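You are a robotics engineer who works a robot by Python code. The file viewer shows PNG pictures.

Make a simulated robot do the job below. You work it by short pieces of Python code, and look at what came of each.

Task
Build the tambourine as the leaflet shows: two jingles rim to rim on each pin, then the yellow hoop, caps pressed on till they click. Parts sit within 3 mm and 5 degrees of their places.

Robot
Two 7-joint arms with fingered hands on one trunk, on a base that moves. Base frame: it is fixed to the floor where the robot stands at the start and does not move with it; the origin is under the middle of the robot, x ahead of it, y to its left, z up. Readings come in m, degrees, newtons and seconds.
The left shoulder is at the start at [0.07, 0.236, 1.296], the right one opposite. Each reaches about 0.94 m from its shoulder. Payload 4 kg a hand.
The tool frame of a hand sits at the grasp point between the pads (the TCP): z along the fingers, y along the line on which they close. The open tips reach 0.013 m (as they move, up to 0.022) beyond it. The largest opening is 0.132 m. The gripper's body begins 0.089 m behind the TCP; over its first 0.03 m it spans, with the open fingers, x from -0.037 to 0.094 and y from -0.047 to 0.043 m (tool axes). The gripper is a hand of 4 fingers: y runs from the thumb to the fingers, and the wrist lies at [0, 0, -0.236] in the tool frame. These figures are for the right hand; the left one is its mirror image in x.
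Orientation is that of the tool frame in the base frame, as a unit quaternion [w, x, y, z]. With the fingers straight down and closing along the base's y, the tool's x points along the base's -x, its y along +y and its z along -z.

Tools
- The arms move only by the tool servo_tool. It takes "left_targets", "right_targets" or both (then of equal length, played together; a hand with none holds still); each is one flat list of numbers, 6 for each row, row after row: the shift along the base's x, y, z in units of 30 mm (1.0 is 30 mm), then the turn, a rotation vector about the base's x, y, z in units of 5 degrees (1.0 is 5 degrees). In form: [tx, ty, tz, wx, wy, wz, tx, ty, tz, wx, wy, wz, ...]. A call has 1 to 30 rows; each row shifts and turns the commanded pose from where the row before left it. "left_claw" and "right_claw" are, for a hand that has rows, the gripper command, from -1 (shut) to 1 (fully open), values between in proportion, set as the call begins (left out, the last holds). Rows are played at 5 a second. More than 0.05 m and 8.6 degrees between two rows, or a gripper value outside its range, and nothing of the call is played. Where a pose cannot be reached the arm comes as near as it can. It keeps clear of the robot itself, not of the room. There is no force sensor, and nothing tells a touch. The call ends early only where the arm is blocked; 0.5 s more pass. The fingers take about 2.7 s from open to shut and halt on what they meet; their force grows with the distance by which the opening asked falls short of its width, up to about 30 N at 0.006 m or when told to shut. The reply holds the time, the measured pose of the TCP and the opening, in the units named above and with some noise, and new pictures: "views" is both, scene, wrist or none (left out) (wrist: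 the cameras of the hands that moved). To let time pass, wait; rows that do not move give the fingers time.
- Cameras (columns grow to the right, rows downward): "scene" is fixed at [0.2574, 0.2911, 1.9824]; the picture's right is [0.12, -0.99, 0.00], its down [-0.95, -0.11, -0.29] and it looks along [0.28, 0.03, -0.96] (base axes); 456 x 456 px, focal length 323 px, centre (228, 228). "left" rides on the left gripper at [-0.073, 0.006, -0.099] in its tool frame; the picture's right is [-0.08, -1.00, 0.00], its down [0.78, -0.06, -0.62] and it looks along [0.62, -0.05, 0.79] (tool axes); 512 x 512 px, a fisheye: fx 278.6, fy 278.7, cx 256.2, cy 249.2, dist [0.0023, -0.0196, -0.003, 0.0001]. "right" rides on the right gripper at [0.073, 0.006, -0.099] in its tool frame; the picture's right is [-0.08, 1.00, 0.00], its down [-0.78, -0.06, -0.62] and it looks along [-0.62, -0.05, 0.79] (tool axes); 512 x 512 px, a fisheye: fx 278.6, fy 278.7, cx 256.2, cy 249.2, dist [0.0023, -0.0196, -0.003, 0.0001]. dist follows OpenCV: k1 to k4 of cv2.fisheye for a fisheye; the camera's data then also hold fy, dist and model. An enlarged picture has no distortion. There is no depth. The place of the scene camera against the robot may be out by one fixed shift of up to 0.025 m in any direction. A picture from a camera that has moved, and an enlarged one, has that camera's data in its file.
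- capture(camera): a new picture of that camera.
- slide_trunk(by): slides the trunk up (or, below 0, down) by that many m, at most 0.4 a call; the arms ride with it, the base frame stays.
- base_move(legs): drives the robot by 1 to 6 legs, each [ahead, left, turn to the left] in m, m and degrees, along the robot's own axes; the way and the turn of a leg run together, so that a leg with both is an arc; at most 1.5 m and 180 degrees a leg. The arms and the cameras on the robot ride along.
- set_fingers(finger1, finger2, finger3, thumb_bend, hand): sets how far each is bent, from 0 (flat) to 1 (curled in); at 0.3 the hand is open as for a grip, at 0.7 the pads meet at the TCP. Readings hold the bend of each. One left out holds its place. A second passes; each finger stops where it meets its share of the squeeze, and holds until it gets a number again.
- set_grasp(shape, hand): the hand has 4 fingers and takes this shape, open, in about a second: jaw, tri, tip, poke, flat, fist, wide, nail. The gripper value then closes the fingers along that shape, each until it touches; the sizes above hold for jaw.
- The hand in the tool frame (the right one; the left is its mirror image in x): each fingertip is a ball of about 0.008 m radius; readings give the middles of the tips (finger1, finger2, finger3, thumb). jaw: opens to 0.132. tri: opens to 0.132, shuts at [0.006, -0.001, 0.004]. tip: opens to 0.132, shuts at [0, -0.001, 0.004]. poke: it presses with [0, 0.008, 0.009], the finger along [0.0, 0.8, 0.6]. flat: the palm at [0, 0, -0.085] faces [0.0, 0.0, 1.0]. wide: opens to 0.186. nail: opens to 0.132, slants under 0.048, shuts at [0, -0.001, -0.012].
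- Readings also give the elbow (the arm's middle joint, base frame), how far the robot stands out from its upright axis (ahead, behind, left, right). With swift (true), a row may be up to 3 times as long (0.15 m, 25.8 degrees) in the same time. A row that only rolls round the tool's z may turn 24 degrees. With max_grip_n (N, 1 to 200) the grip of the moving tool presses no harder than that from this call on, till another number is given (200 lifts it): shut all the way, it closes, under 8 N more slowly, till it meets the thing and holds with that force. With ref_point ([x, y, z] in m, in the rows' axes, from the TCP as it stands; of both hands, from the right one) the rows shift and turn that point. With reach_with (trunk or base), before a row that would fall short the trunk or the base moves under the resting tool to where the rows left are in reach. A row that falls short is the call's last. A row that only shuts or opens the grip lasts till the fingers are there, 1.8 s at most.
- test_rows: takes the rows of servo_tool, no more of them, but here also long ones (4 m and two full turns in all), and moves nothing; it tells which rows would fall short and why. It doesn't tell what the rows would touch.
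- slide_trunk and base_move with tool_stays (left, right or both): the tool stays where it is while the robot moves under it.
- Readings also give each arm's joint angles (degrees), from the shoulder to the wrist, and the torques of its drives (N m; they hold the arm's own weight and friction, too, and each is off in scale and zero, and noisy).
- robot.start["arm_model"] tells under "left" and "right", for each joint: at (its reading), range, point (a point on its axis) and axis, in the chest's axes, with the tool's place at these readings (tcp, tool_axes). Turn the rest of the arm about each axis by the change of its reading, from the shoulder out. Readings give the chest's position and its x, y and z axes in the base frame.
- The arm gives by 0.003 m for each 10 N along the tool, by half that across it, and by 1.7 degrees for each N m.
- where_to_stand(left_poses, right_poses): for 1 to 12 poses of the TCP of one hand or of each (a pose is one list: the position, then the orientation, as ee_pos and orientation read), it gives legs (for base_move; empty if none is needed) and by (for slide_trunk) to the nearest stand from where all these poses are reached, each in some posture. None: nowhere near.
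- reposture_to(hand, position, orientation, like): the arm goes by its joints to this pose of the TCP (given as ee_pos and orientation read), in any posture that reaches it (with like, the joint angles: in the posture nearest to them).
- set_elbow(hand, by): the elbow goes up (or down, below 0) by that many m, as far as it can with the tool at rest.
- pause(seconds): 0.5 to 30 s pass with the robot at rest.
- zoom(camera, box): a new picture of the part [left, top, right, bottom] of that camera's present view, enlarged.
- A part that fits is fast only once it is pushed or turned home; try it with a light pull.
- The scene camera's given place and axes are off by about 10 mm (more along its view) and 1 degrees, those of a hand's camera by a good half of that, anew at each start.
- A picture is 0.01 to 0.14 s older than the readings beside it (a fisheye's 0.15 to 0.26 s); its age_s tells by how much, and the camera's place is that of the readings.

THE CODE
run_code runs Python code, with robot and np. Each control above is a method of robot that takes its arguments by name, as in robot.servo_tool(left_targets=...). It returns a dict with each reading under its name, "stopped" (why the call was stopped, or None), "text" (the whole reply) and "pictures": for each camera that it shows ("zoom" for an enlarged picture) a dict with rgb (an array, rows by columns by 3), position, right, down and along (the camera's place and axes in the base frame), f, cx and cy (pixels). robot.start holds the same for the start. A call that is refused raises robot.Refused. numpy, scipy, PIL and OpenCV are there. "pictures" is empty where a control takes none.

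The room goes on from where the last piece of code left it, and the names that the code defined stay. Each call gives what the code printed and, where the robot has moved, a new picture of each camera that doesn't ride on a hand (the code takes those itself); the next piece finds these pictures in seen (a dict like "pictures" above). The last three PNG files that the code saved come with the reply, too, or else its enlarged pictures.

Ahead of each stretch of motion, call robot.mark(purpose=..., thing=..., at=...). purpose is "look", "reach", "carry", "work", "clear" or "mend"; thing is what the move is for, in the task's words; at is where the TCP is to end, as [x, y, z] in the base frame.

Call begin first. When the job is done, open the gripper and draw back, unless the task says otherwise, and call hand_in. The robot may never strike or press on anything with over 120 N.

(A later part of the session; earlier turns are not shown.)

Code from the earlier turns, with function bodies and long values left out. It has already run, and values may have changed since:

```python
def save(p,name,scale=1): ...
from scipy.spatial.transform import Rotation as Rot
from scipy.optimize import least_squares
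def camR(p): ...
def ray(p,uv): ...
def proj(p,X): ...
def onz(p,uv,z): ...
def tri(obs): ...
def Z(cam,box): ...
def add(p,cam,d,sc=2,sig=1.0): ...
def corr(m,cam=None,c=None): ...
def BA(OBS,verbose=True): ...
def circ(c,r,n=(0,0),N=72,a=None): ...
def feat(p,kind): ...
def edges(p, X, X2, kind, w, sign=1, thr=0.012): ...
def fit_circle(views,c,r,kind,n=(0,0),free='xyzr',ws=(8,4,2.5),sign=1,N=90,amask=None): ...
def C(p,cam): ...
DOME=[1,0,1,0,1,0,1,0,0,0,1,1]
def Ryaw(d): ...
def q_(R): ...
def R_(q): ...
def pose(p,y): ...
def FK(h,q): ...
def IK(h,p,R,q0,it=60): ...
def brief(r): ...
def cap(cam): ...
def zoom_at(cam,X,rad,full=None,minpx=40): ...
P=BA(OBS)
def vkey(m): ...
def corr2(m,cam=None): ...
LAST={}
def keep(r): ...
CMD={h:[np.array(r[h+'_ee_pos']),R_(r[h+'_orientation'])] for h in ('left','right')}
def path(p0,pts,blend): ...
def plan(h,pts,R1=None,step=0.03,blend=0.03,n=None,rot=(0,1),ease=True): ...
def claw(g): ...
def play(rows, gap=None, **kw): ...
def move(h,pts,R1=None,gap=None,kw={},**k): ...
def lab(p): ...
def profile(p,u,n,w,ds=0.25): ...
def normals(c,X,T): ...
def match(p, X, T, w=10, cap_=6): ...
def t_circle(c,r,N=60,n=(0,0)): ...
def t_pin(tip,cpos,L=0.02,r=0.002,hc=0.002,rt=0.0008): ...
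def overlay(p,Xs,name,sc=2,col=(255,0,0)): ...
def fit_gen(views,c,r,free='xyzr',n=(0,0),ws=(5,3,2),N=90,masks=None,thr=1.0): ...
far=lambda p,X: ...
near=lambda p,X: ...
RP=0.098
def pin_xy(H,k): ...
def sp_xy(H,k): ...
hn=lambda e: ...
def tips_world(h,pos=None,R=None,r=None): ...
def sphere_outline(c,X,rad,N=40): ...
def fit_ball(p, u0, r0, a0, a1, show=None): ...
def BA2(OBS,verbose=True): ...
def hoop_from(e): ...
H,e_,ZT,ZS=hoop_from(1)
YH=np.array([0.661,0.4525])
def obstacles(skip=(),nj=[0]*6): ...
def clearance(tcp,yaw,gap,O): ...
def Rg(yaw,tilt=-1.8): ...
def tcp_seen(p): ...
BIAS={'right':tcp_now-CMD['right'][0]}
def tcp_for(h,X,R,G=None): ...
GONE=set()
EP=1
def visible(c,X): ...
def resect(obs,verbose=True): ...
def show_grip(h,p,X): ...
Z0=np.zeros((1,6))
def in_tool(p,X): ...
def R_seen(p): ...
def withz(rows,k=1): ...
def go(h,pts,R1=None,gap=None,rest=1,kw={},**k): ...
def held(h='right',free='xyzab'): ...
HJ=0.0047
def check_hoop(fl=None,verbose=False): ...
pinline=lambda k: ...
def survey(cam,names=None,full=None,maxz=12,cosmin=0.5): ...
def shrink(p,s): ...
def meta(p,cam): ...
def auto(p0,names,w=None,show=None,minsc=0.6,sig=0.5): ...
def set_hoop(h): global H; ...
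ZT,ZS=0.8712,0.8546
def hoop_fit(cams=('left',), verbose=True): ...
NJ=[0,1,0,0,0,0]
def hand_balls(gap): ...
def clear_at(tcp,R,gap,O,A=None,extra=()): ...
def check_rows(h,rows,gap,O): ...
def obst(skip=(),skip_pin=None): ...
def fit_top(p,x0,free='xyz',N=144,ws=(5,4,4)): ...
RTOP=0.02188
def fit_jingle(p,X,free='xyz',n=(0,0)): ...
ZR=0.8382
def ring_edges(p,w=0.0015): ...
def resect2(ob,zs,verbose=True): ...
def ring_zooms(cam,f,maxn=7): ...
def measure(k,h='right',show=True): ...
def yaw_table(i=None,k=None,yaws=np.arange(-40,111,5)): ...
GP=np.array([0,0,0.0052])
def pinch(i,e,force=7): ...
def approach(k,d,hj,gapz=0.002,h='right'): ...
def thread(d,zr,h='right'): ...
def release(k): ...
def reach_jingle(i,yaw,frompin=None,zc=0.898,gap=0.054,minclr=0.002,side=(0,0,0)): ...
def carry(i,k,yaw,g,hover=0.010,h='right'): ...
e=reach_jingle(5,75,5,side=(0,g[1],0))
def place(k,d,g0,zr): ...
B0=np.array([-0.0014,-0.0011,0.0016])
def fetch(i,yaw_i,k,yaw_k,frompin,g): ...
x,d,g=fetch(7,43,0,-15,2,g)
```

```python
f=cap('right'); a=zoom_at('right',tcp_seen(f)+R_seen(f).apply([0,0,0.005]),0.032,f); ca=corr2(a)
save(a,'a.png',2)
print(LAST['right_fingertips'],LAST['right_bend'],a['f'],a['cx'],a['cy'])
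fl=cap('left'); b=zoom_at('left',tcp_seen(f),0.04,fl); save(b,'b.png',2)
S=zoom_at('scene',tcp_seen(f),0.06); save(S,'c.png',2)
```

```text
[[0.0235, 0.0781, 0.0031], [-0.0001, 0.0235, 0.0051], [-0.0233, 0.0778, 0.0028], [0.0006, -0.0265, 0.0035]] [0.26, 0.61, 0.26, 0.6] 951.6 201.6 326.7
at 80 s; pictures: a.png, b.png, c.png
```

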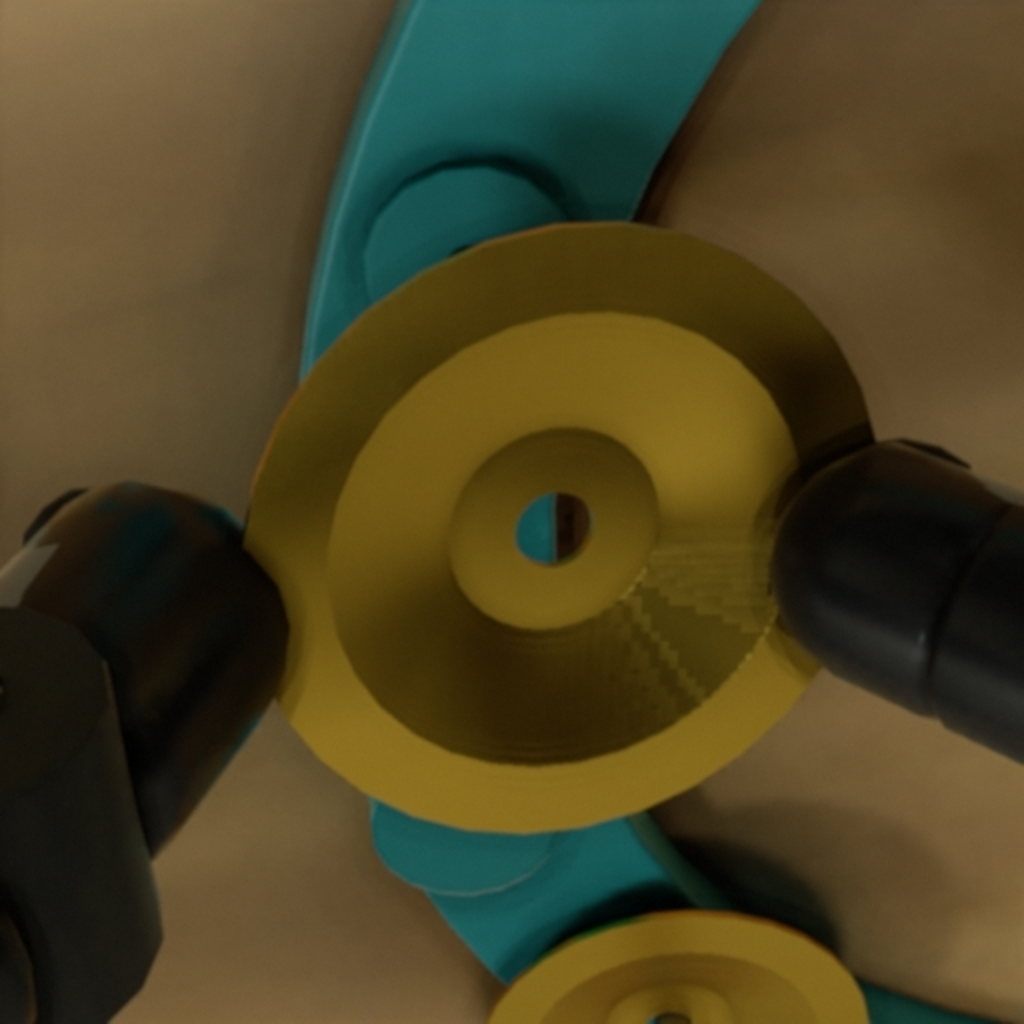

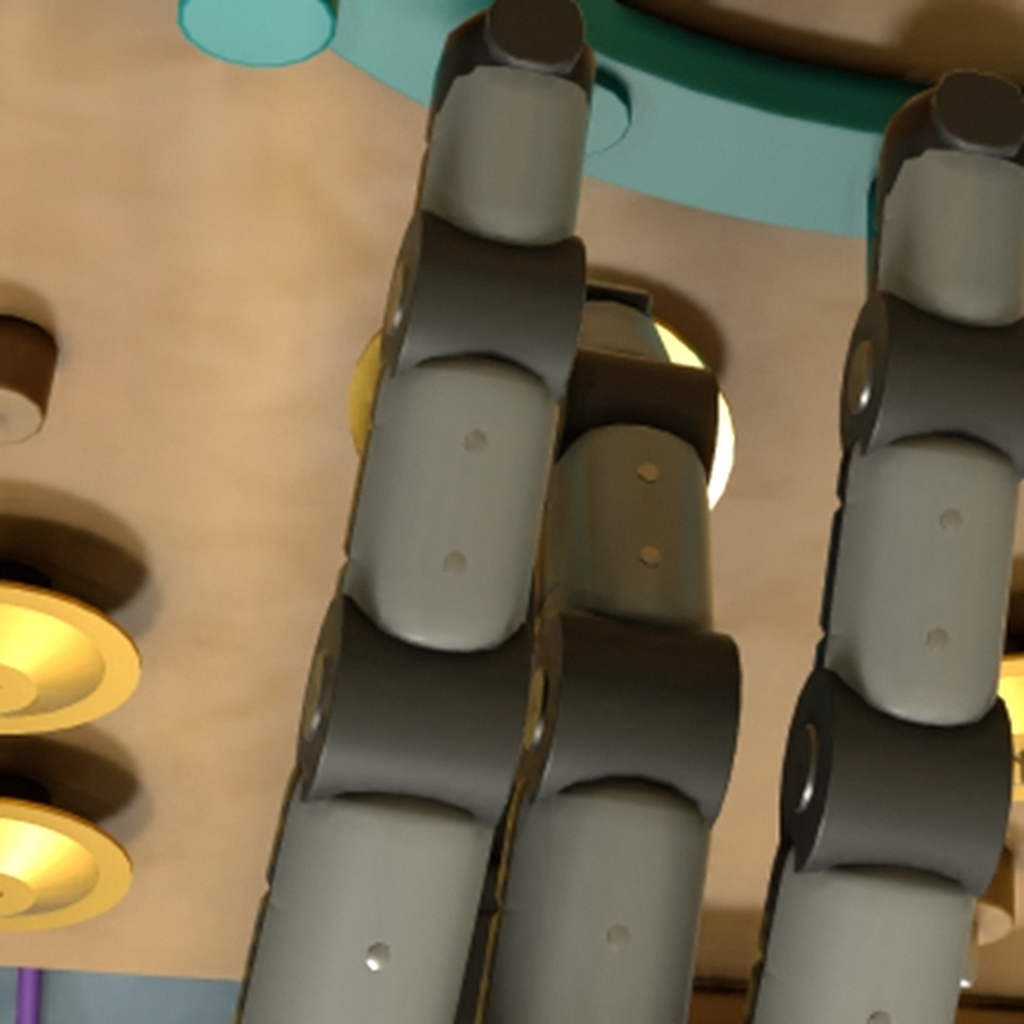

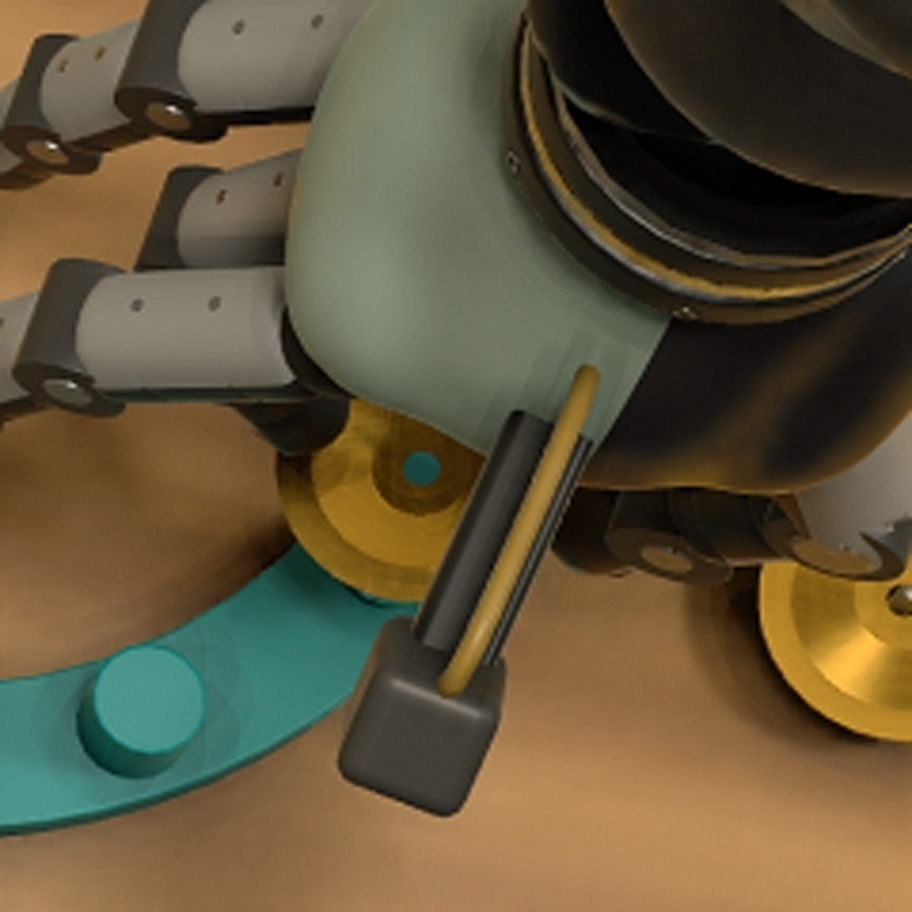

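```python
uv=np.array([(248,520),(300,385),(400,290),(500,238),(600,222),(700,238),(790,288),(850,365),(873,430),(280,710),(330,770),(420,818),(520,832),(620,818),(720,772),(815,680)])/2
D=ray(ca,uv); X0=tcp_seen(f)+R_seen(f).apply([0,0,0.005])
def nrm(ab): return Rot.from_rotvec([ab[0],ab[1],0]).apply([0,0,1])
def rs(y):
    n=nrm(y[3:]); t=((y[:3]-ca['position'])@n)/(D@n); return np.r_[(np.linalg.norm(ca['position']+D*t[:,None]-y[:3],axis=1)-RTOP)*1e4,(proj(ca,y[:3]-n*0.0038)[0]-[277,264.5])*0.5]
best=min((least_squares(rs,np.r_[X0,a_,b_],x_scale=[.001]*3+[.05]*2) for a_ in (-.4,0,.4) for b_ in (-.4,0,.4)),key=lambda s:s.cost)
x,e_,k,pts=fit_top(a,np.r_[best.x[:3],RTOP,best.x[3:]],'xyzab'); n=nrm(x[4:])
print(best.cost,best.x,x,e_,k); print('tilt',np.degrees(x[4:]),'normal in tool',R_seen(f).inv().apply(n),'centre in tool',in_tool(a,x[:3])*1000)
hole=x[:3]-n*0.0042; print('hole - tip',(hole-np.r_[pin_xy(H,0),ZT])*1000)
rim=np.array([in_tool(a,X) for X in circ(x[:3],0.022,x[4:],360)]); tp=np.array(LAST['right_fingertips'])
for j,rr in ((1,0.008),(3,0.0093)):
    dd=np.linalg.norm(rim-tp[j],axis=1); print('tip',j,'nearest rim point - tip centre',(rim[dd.argmin()]-tp[j])*1000,'depth',(rr-dd.min())*1000)
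overlay(a,[circ(x[:3],RTOP,x[4:]),circ(hole,0.0027,x[4:],20),pinline(0)]+[sphere_outline(ca,tcp_seen(f)+R_seen(f).apply(tp[j]),rr) for j,rr in ((1,0.008),(3,0.0093))],'a.png')
```

```text
6.391666674030791 [ 0.6295  0.1015  0.8827 -0.2349 -0.1091] [ 0.6296  0.1015  0.8823  0.0219 -0.2417 -0.1158] 0.25 113
tilt [-13.8508  -6.6348] normal in tool [ 0.173   0.2358 -0.9563] centre in tool [0.8623 2.5544 7.4536]
hole - tip [1.9099 3.2451 7.0261]
tip 1 nearest rim point - tip centre [-1.3191  0.3917  7.2026] depth 0.6671709659576037
tip 3 nearest rim point - tip centre [ 0.657   7.6812 -1.2455] depth 1.4908166482035852
at 80 s; pictures: a.png
```

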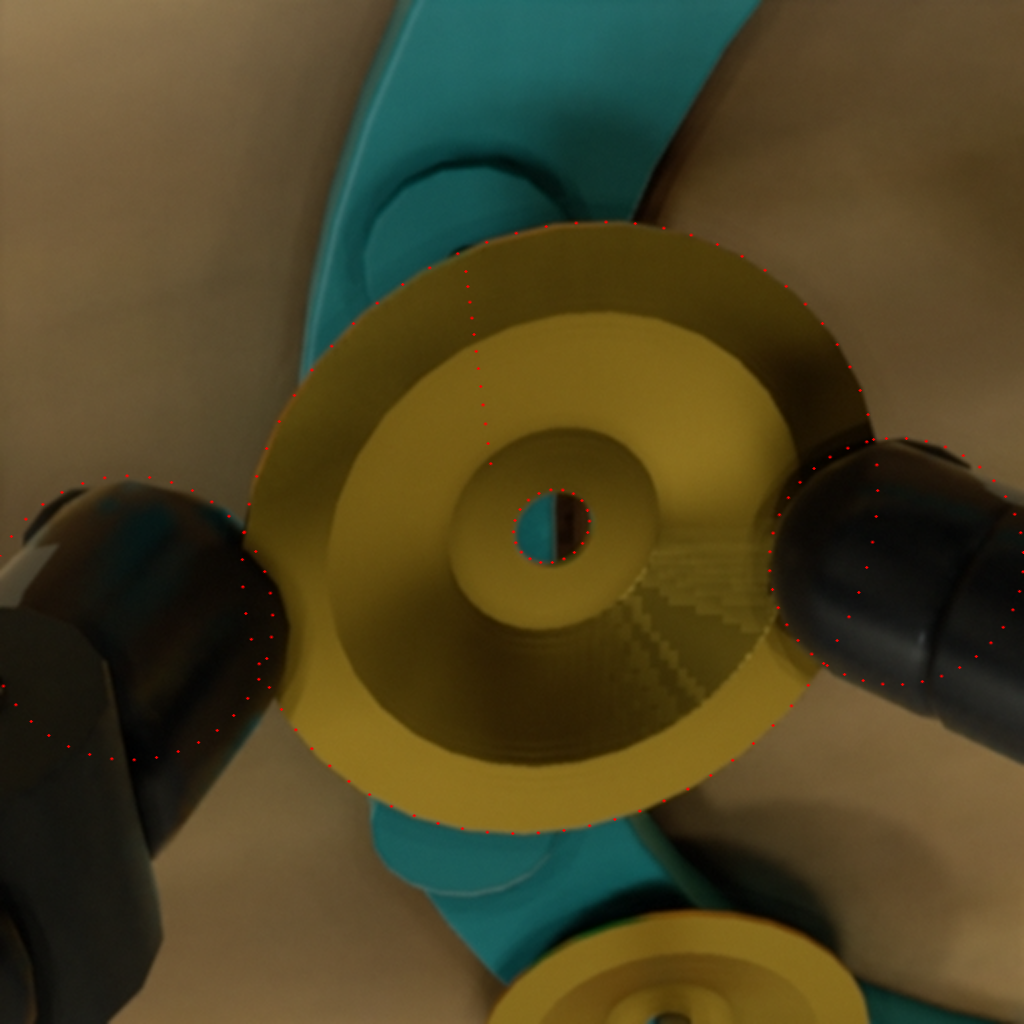

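```python
d=hole-np.r_[pin_xy(H,0),ZT]; xprev=x.copy(); gprev=in_tool(a,x[:3])
robot.mark(purpose='mend',thing='tilted lower jingle',at=[*map(float,pin_xy(H,0)),0.86])
wl=np.array([0.6,0.4,0]); w=np.array([0.2,0.4,0.4])
r=play({'right':withz(np.c_[-d[0]*wl,-d[1]*wl,-(d[2]-0.001)*w,np.zeros((3,3))]/0.03,2)})
f=cap('right'); a=zoom_at('right',tcp_seen(f)+R_seen(f).apply([0,0,0.005]),0.032,f); save(a,'a.png',2); print(r['right_fingertips'],r['right_bend'])
```

```text
right t=81.0 cmd [0.6296 0.0953 0.8827] read-cmd mm [-1.8  1.5 -0.4] deg [ 0.1   0.34 -0.17] gap 0.0326 stopped None
[[0.0235, 0.0781, 0.0031], [-0.0001, 0.0235, 0.0051], [-0.0233, 0.0778, 0.0028], [0.0006, -0.0265, 0.0035]] [0.26, 0.61, 0.26, 0.6]
at 81 s; pictures: scene, a.png
```

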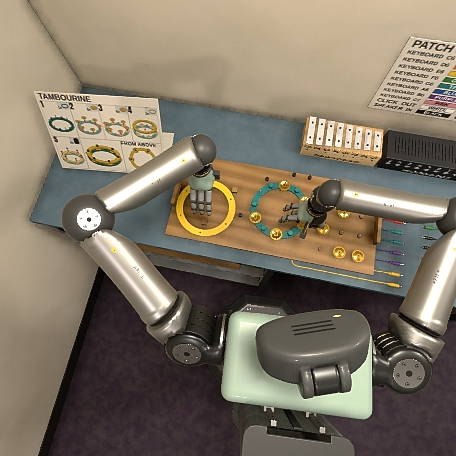

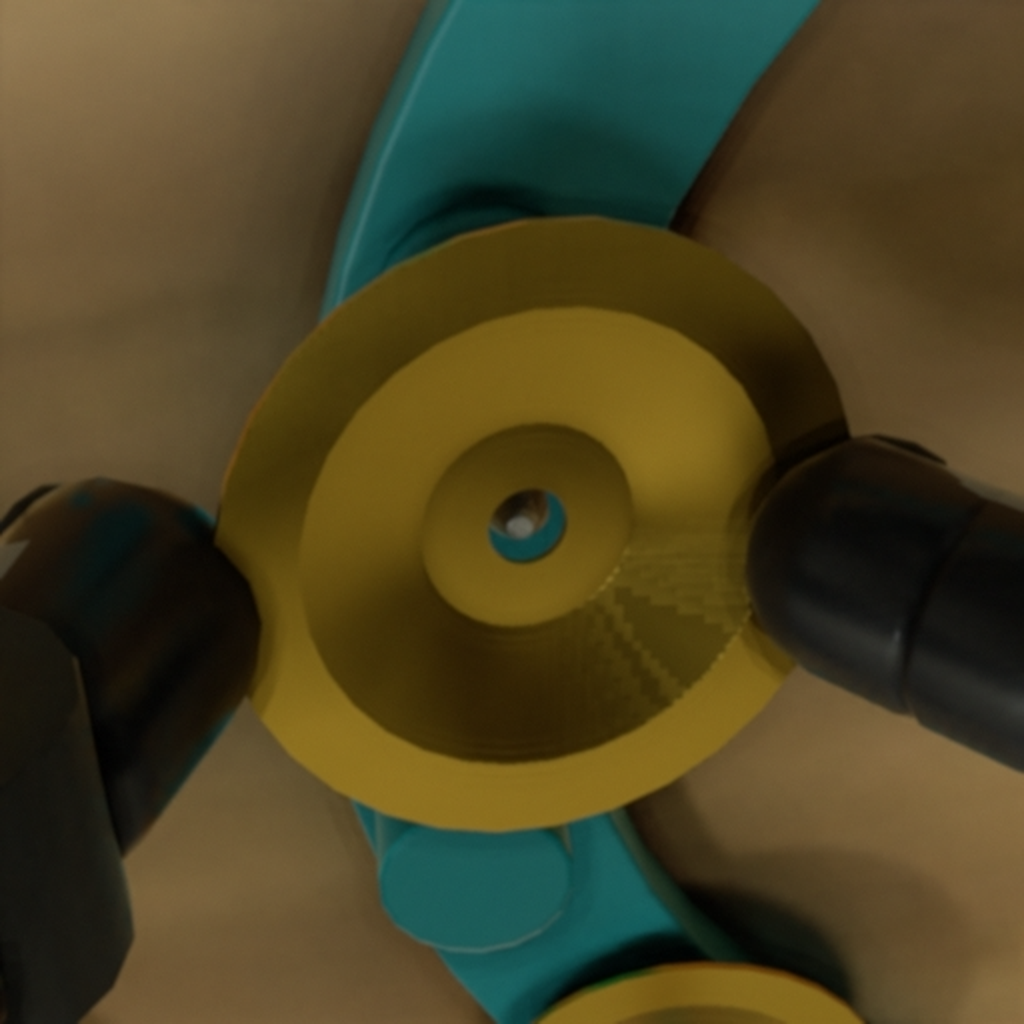

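```python
ob,zs=survey('right',full=f); ob=[o for o in ob if o[1]!=f'p0_{EP}']; resect2(ob,zs+ring_zooms('right',f))
x,e_,k,pts=fit_top(a,np.r_[tcp_seen(f)+R_seen(f).apply(gprev),RTOP,xprev[4:]],'xyzab'); n=nrm(x[4:]); hole=x[:3]-n*0.0042
d=hole-np.r_[pin_xy(H,0),ZT]; print(d*1000,np.degrees(x[4:]),in_tool(a,x[:3])*1000)
assert np.hypot(*d[:2])<0.0013
r=thread(d*[0.8,0.8,1],0.8455)
f=cap('right'); a=zoom_at('right',tcp_seen(f)+R_seen(f).apply([0,0,0.005]),0.032,f); save(a,'a.png',2); print(r['right_fingertips'],r['right_bend'])
```

```text
view [ 0.8 -1.6 -0.3 -1.3 -1.3 -1.4] {'s5_1': 0.6, 'p5_1': 3.1, 'r6': 2.1, 'p1_1': 1.4, 's1_1': 1.0, 'r10': 1.6, 'r0': 3.3} edges 110 0.7
[-0.2965  0.6293  0.6693] [-13.6348  -6.533 ] [0.8851 2.5092 7.4083]
right t=83.1 cmd [0.6298 0.0948 0.8563] read-cmd mm [ 0.5 -0.2 -0.9] deg [ 0.1   0.34 -0.17] gap 0.0329 stopped None
[[0.0227, 0.0816, 0.0023], [-0.0001, 0.0235, 0.0051], [-0.0232, 0.0819, 0.0016], [0.0006, -0.0265, 0.0035]] [0.22, 0.61, 0.22, 0.6]
at 83 s; pictures: scene, a.png
```

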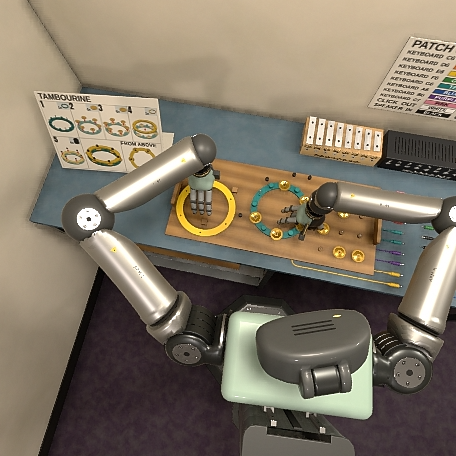

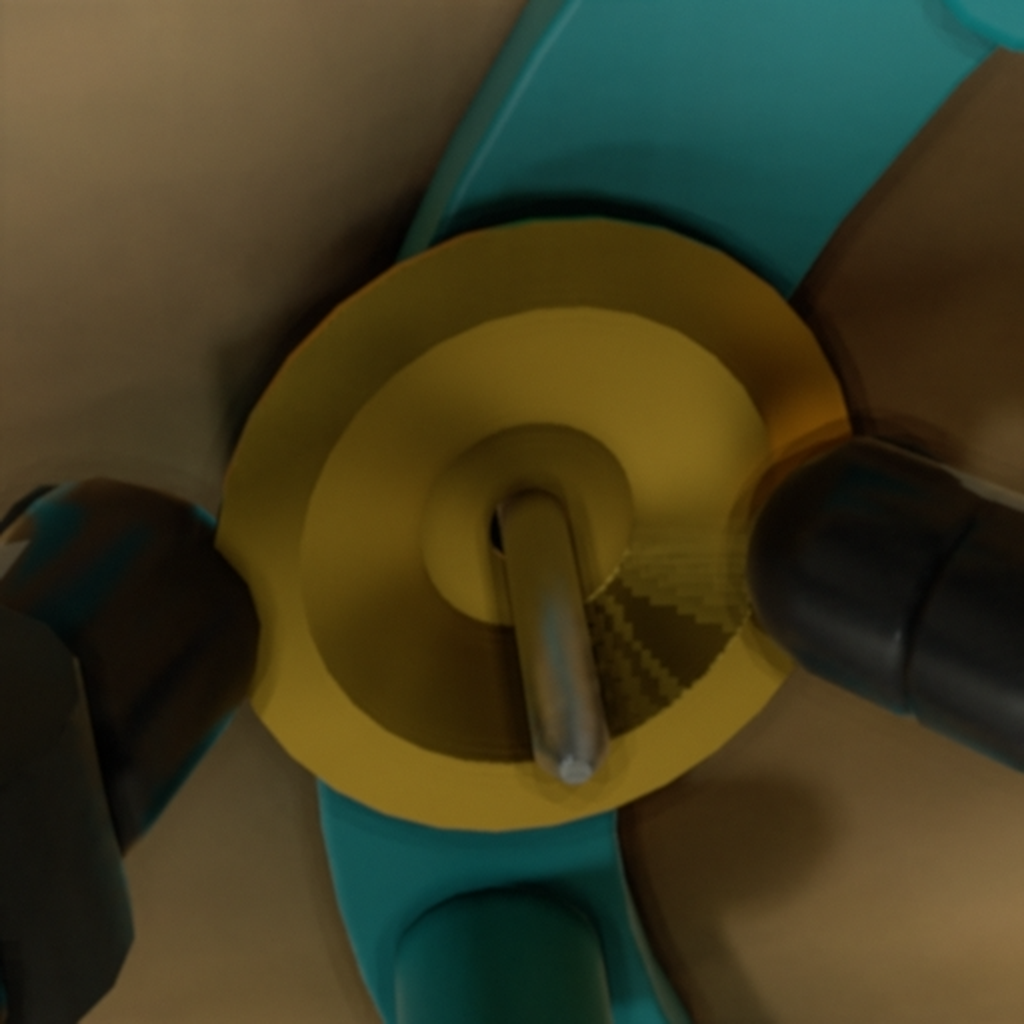

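```python
g=release(0)
b=zoom_at('left',np.r_[H[:2],0.85],0.125); save(b,'b.png',2)
```

```text
right t=84.4 cmd [0.6298 0.0948 0.8563] read-cmd mm [ 0.5 -0.1 -0.9] deg [ 0.1   0.34 -0.17] gap 0.0534 stopped None
rim top in tool [ 0.56  1.81 11.58] tilt deg [ 0.  -0.6] fit 0.27 138
hoop shift mm,mrad [0.48 0.25 5.03] +- [0.22 0.21 1.07] [16, 7] cost 13.8
at 84 s; pictures: scene, c.png, b.png
```

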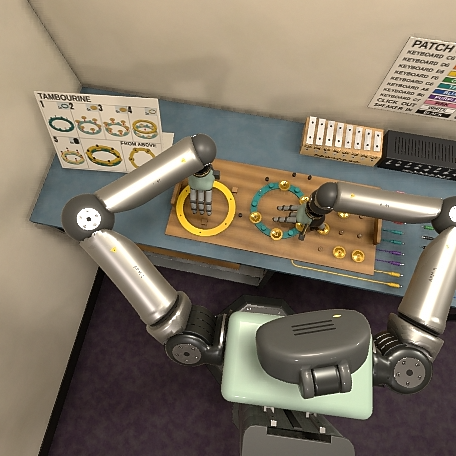

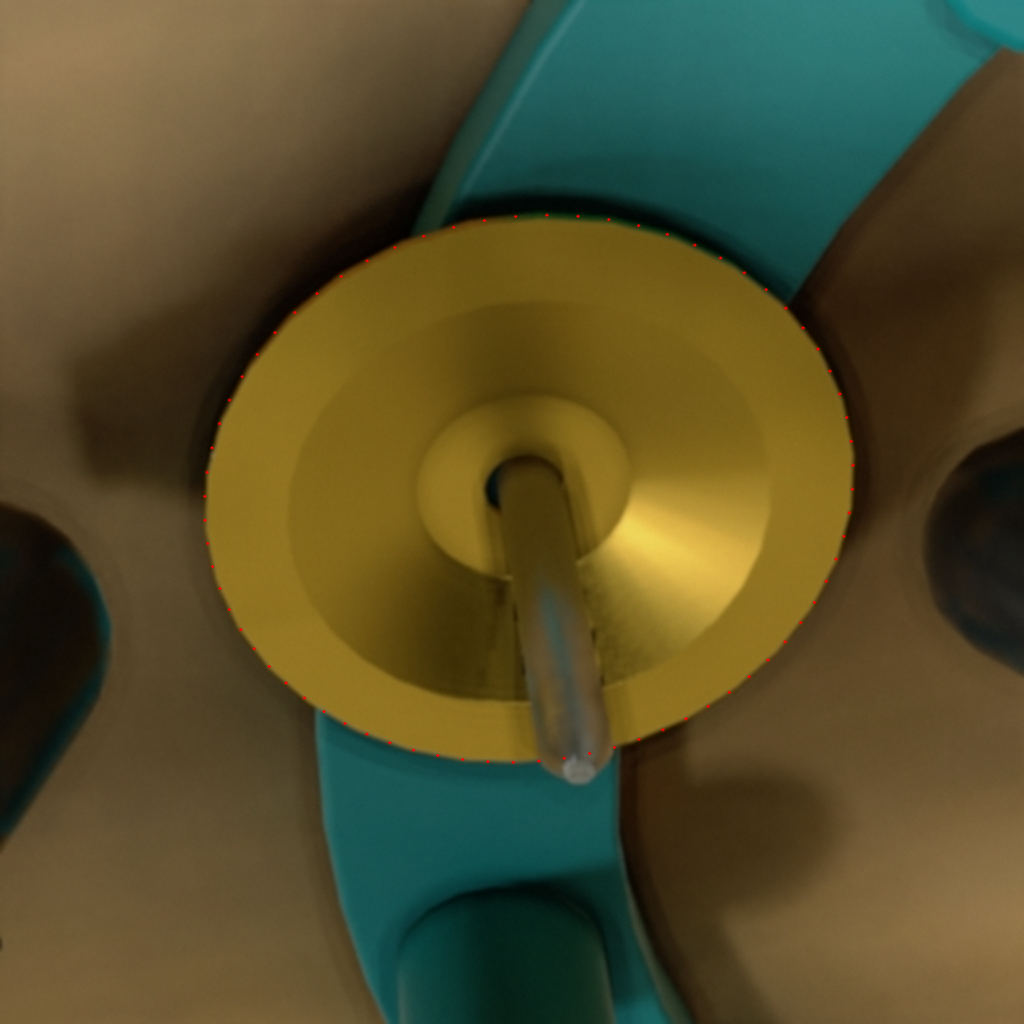

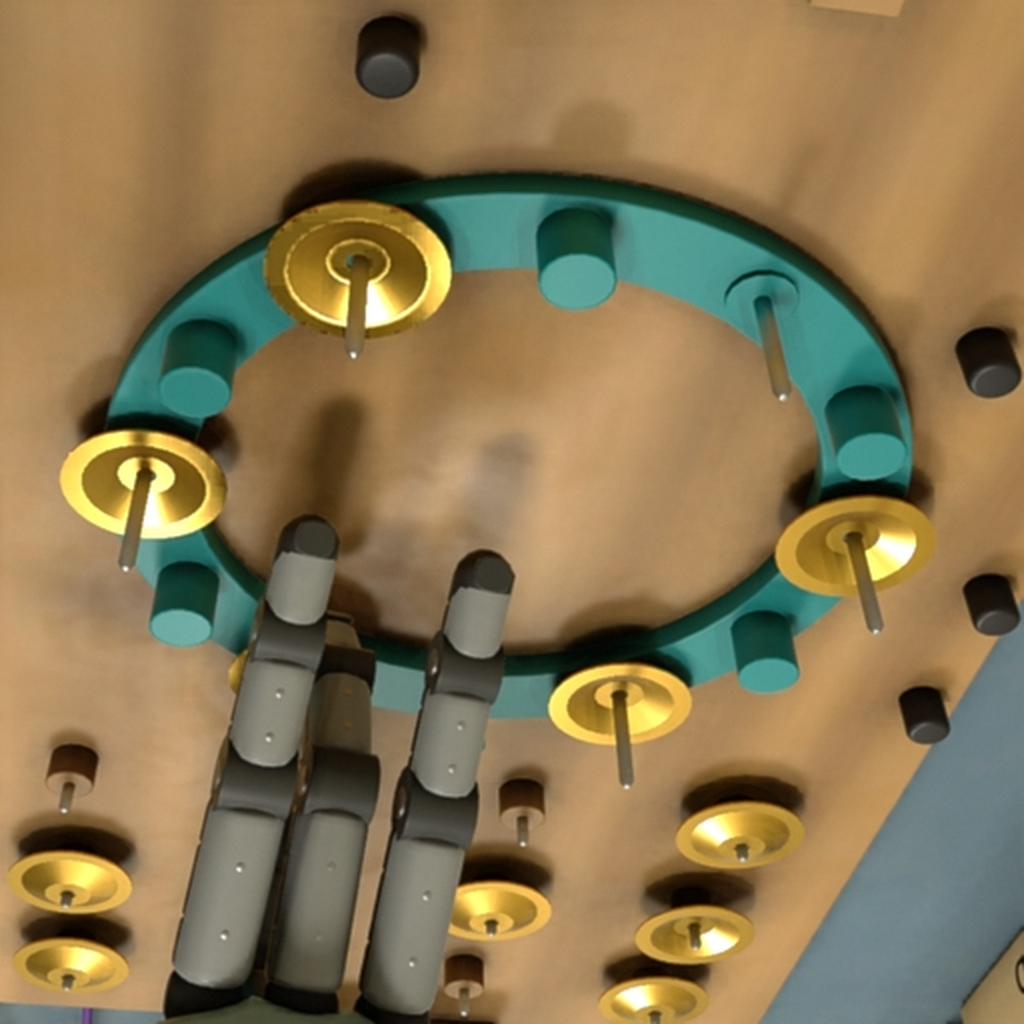

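```python
GP=np.array([0,0,0.0049])
def pinch(i,e,force=5.5):
    e=np.array(e); big=np.abs(e)>[0.0021,0.0015,0.0013]
    if big.any():
        play({'right':withz(np.r_[CMD['right'][1].apply(e*big*0.8)/0.03,0,0,0][None],1)})
    r=play({'right':Z0},{'right':0.0},max_grip_n=force); GONE.add(i)
    f,a,x,g=held(); assert 0.036<r['right_finger_gap']<0.046 and np.abs(np.degrees(x[4:])).max()<6
    return g
def carry(i,k,yaw,g,hover=0.010,h='right'):
    BIAS[h]=B0.copy(); R=Rg(yaw); hj=0.0008 if DOME[i] else HJ
    T=tcp_for(h,np.r_[pin_xy(H,k),ZT+hj+hover],R,g); keepc=list(CMD[h]); up=np.array([0.0015,0.0025,0.004])
    CMD[h]=[CMD[h][0]+[0,0,up.sum()],CMD[h][1]]; p0=CMD[h][0]
    rows=plan(h,[np.r_[p0[:2],0.905],T+[0,0,0.034],T],R,step=0.04,blend=0.018,rot=(0.15,0.8)); CMD[h]=keepc
    while np.linalg.norm(rows[0,:3])*0.03<0.005: rows=np.r_[rows[:1]+rows[1:2],rows[2:]]
    rows=np.r_[np.c_[np.zeros((3,2)),up/0.03,np.zeros((3,3))],rows]
    c=check_rows(h,rows,0.040,obst()); print('clearance',c,len(rows),'rows'); assert c[0]>0.002
    robot.mark(purpose='carry',thing=('upper' if DOME[i] else 'lower')+' jingle',at=[*map(float,pin_xy(H,k)),0.851])
    r=play({h:withz(rows,min(4,30-len(rows)))}); assert r['right_finger_gap']>0.036
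    return measure(k)
def fetch(i,yaw_i,k,yaw_k,frompin,g):
    hj=0.0008 if DOME[i] else HJ
    e=reach_jingle(i,yaw_i,frompin,side=(0,g[1],0)); g=pinch(i,e)
    x,d,g=carry(i,k,yaw_k,g); assert np.abs(d[:2]).max()<0.004
    return approach(k,d,hj)
B0=np.array([-0.0017,-0.0011,0.0014])
x,d,g=fetch(1,-37,3,-25,0,g)
```

```text
clearance (0.0088, 'j2', 3, 10) 11 rows
right t=87.3 cmd [ 0.775  -0.0596  0.8486] read-cmd mm [-1.9 -0.8  0.1] deg [-0.13  0.29 -0.09] gap 0.0534 stopped None
rim top in tool [0.01 0.65 3.84] tilt deg [0. 0.] fit 0.49 144
  off mm [ 0.   0.7 -0.7] bias [-2.1 -1.6  0.7]
right t=88.8 cmd [ 0.775  -0.0596  0.8486] read-cmd mm [-1.9 -0.8  0.2] deg [-0.06  0.14 -0.09] gap 0.038 stopped None
rim top in tool [-0.43 -0.32  3.97] tilt deg [-0.3  0.2] fit 0.25 122
clearance (0.0116, 'j2', 4, 0) 17 rows
right t=93.8 cmd [0.742  0.2598 0.8885] read-cmd mm [ 0.5 -0.5  0.4] deg [ 0.11  0.14 -0.07] gap 0.0372 stopped None
rim top in tool [-0.9  -0.55  4.39] tilt deg [-0.2 -0.5] fit 0.29 122
  view [-1.9 -1.1 -0.4 -1.   0.1 -0.4] {'p4_1': 1.2, 's3_1': 0.4, 'p1_1': 1.4, 's0_1': 0.8, 'r0': 1.1, 'r4': 0.2, 'r2': 1.5} edges 164 0.6
  rim - pin tip mm [ 1.46  0.64 13.59] +- [0.13 0.08 0.22] tilt [-0.3 -0.6] bias [-0.6 -0.1  0.7]
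right t=95.1 cmd [0.7405 0.2592 0.8816] read-cmd mm [-1.3 -0.1 -0.4] deg [ 0.11  0.14 -0.07] gap 0.0372 stopped None
rim top in tool [-0.82 -0.56  4.27] tilt deg [-0.4 -0.6] fit 0.44 121
  view [ 0.8 -1.5 -1.7  0.3 -1.5 -1.5] {'p4_1': 2.6, 's3_1': 1.9, 's2_1': 0.8, 'p2_1': 1.7, 'p1_1': 1.5, 's0_1': 0.9, 'r0': 1.0, 'r4': 0.1, 'r2': 1.0} edges 157 0.4
  rim - pin tip mm [-1.56 -0.71  6.54] +- [0.13 0.07 0.17] tilt [-0.3 -0.7] bias [-2.1 -0.8  0.4]
at 95 s; pictures: scene, a.png, b.png
```

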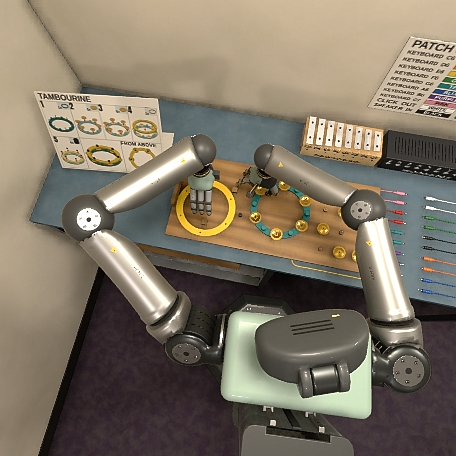

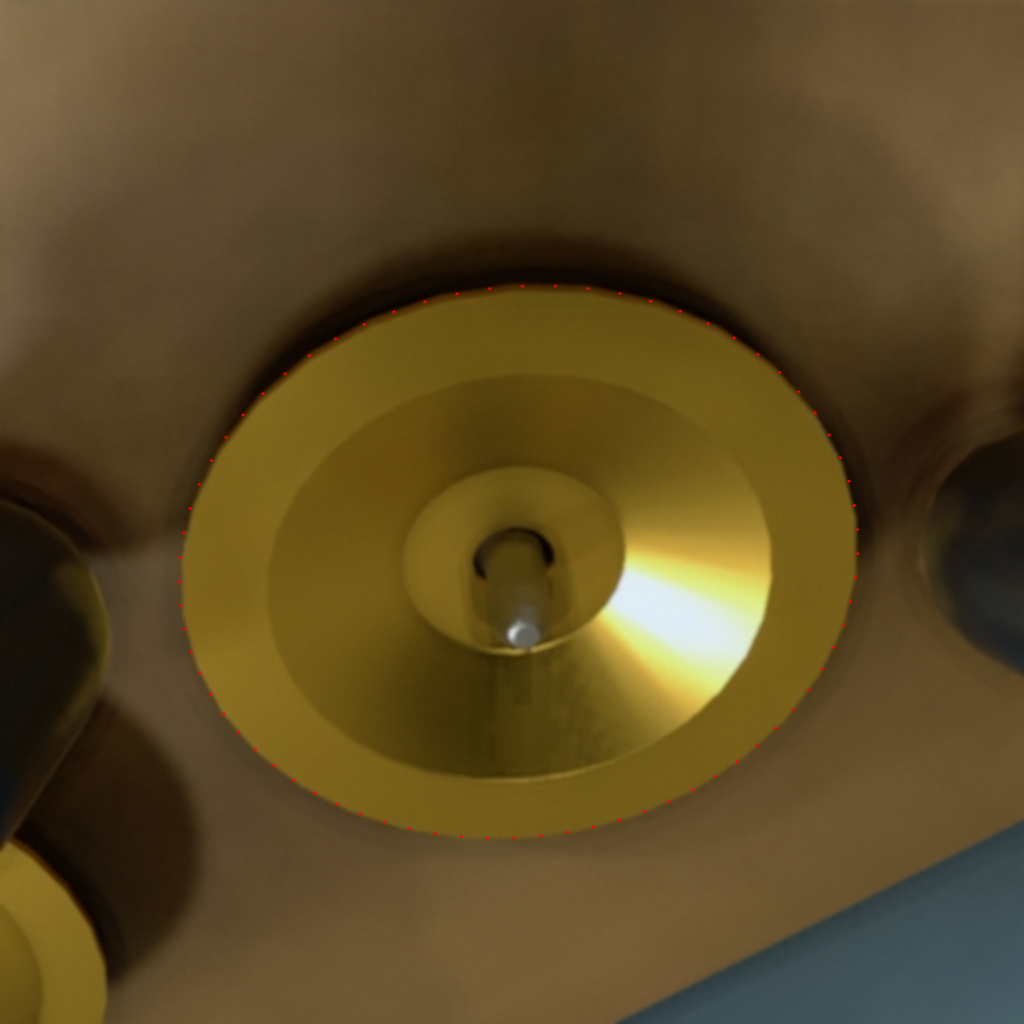

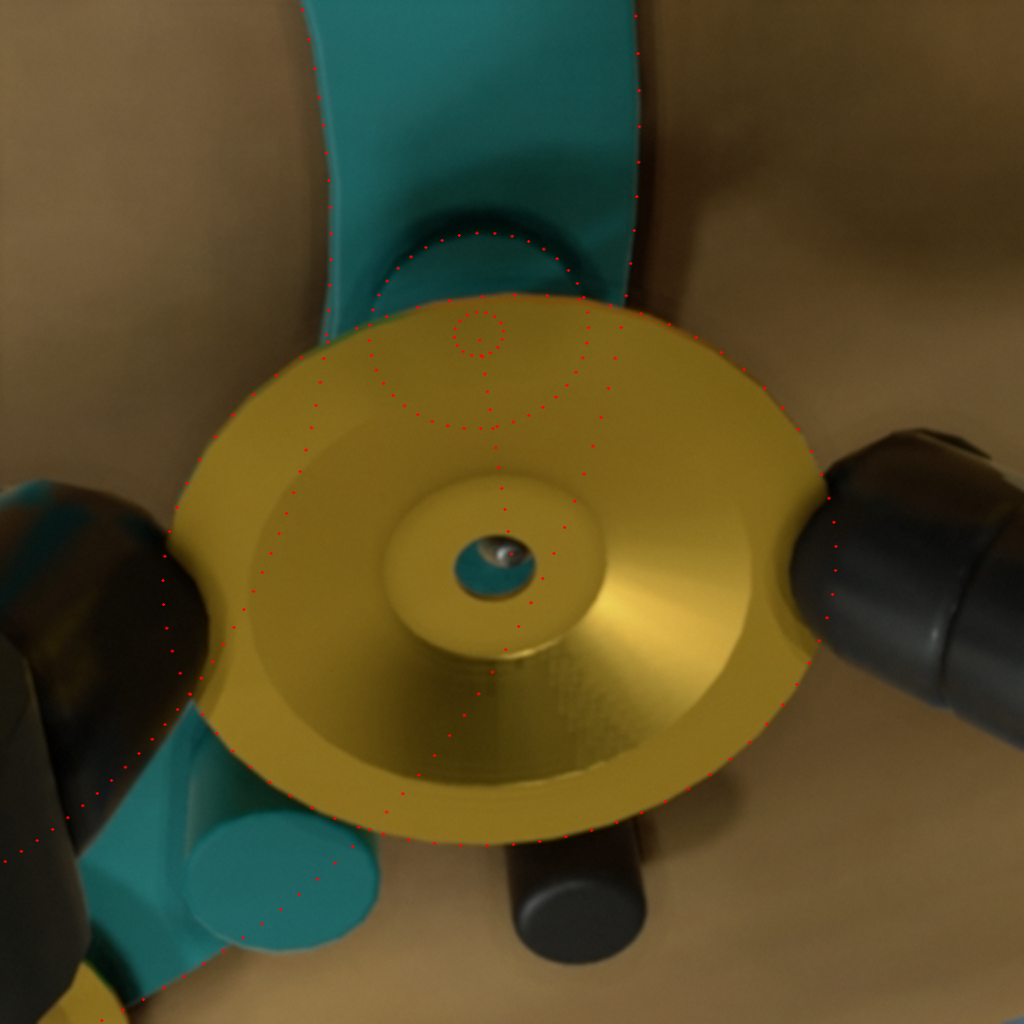

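```python
def thread(d,zr,h='right',hj=HJ):
    rem=-(ZT+d[2]-zr); gapz=d[2]-hj; f0=float(np.clip(gapz*0.4,0.0004,0.0015))
    prof=np.array([0.002,0.004,0.007,0.008,0.006,0.003,0.001]); prof=np.r_[-f0,prof/prof.sum()*(rem+f0)]; wl=np.array([0.8,0.2,0,0,0,0,0,0])
    rows=np.c_[-d[0]*wl,-d[1]*wl,prof,np.zeros((8,3))]/0.03
    return play({h:withz(rows,1)})
def place(k,d,g0,zr,hj=HJ):
    assert np.hypot(*d[:2])<0.0019
    r=thread(d*[0.65,0.65,1],zr,hj=hj); f,a,x,g=held(); print('  slip mm',np.round((g-g0)*1000,1))
    if np.abs(g-g0).max()>0.002 or r['right_finger_gap']<0.035: save(a,'a.png',2); raise RuntimeError('slipped')
    return release(k)
g=place(3,d,g,0.8465)
b=zoom_at('left',np.r_[H[:2],0.85],0.125); save(b,'b.png',2)
def obstacles(skip=(),nj=[0]*6):
    O=[]
    for k in range(6):
        O.append((*pin_xy(H,k),0.002,ZT,'pin')); O.append((*sp_xy(H,k),0.009,ZS,'spacer'))
        if nj[k]: O.append((*pin_xy(H,k),0.0222,0.8455+0.002*(nj[k]-1),'placed'))
    for an in np.radians(np.arange(0,360,4)):
        O.append((H[0]+RP*np.cos(an),H[1]+RP*np.sin(an),0.012,ZR,'ring')); O.append((YH[0]+RP*np.cos(an),YH[1]+RP*np.sin(an),0.012,0.849,'yellow'))
    for i in range(12):
        O.append((*P[f'r{i}'][:2],0.002,0.848,'peg')); O.append((*P[f'r{i}'][:2],0.007,0.841,'post'))
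        if i not in skip: O.append((*P[f'r{i}'][:2],0.0222,0.842,f'j{i}')); O.append((*P[f'r{i}'][:2],0.011,0.846,f'j{i}'))
    for i in range(6): O.append((*P[f'c{i}'][:2],0.007,0.844,'cap'))
    for t in np.linspace(0,1,20): O.append((0.585+t*0.125,-0.167-t*0.0105,0.006,0.875,'handle'))
    return O
for i in (0,6,11,10,4,2): yaw_table(i)
```

```text
right t=97.0 cmd [0.7416 0.2596 0.8504] read-cmd mm [-1.3  0.1 -0.5] deg [ 0.11  0.14 -0.07] gap 0.0371 stopped None
rim top in tool [-0.53 -0.58  3.66] tilt deg [0.3 0.5] fit 0.27 114
  slip mm [ 0.3 -0.  -0.6]
right t=98.7 cmd [0.7416 0.2596 0.8504] read-cmd mm [-1.2  0.1 -0.2] deg [ 0.11  0.14 -0.07] gap 0.0527 stopped None
rim top in tool [-0.32 -0.63  5.44] tilt deg [-0.1  0.1] fit 0.26 139
hoop shift mm,mrad [-0.07 -0.66 -0.47] +- [0.21 0.31 1.19] [12, 7] cost 10.5
j 0 {-40: 7, -35: 12, -30: 8, -25: 5, -20: 4, -15: 5, -10: 1, -5: 0, 0: 2, 5: 2, 10: 1, 15: -6, 20: -7, 25: -1, 30: 2, 35: 2, 40: -2, 45: -8, 50: -5, 55: 2, 60: 2, 65: 6, 70: 7, 75: 12, 80: 14, 85: 13, 90: 13, 95: 7, 100: 5, 105: 1, 110: 0}
j 6 {-40: 2, -35: 2, -30: 4, -25: 2, -20: 2, -15: 2, -10: 2, -5: 2, 0: 3, 5: 2, 10: 2, 15: 2, 20: 2, 25: 3, 30: 2, 35: 6, 40: 13, 45: 19, 50: 20, 55: 20, 60: 17, 65: 14, 70: 12, 75: 13, 80: 14, 85: 13, 90: 13, 95: 7, 100: 5, 105: 1, 110: 0}
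j 11 {-40: -1, -35: 2, -30: 5, -25: 3, -20: 2, -15: 1, -10: 1, -5: 1, 0: 1, 5: 1, 10: 2, 15: 3, 20: 5, 25: 8, 30: 7, 35: 7, 40: 7, 45: 8, 50: 10, 55: 13, 60: 17, 65: 20, 70: 20, 75: 18, 80: 16, 85: 16, 90: 16, 95: 18, 100: 20, 105: 20, 110: 20}
j 10 {-40: -1, -35: 1, -30: 4, -25: 3, -20: 1, -15: -1, -10: -2, -5: -2, 0: -2, 5: -1, 10: 1, 15: 3, 20: 5, 25: 7, 30: 10, 35: 13, 40: 16, 45: 19, 50: 20, 55: 20, 60: 20, 65: 20, 70: 20, 75: 18, 80: 16, 85: 16, 90: 16, 95: 18, 100: 20, 105: 20, 110: 20}
j 4 {-40: -1, -35: 1, -30: 4, -25: 6, -20: 10, -15: 8, -10: 6, -5: 6, 0: 6, 5: 8, 10: 10, 15: 6, 20: 4, 25: 1, 30: -1, 35: 1, 40: 3, 45: 5, 50: 2, 55: 0, 60: 0, 65: 1, 70: 5, 75: 7, 80: 13, 85: 13, 90: 14, 95: 13, 100: 12, 105: 5, 110: 0}
j 2 {-40: 11, -35: 13, -30: 15, -25: 12, -20: 10, -15: 8, -10: 6, -5: 5, 0: 6, 5: 8, 10: 10, 15: 6, 20: 4, 25: 1, 30: -1, 35: 1, 40: 3, 45: 5, 50: 2, 55: 0, 60: 0, 65: 1, 70: 5, 75: 7, 80: 13, 85: 13, 90: 8, 95: 0, 100: -7, 105: -12, 110: -12}
at 99 s; pictures: scene, c.png, b.png
```

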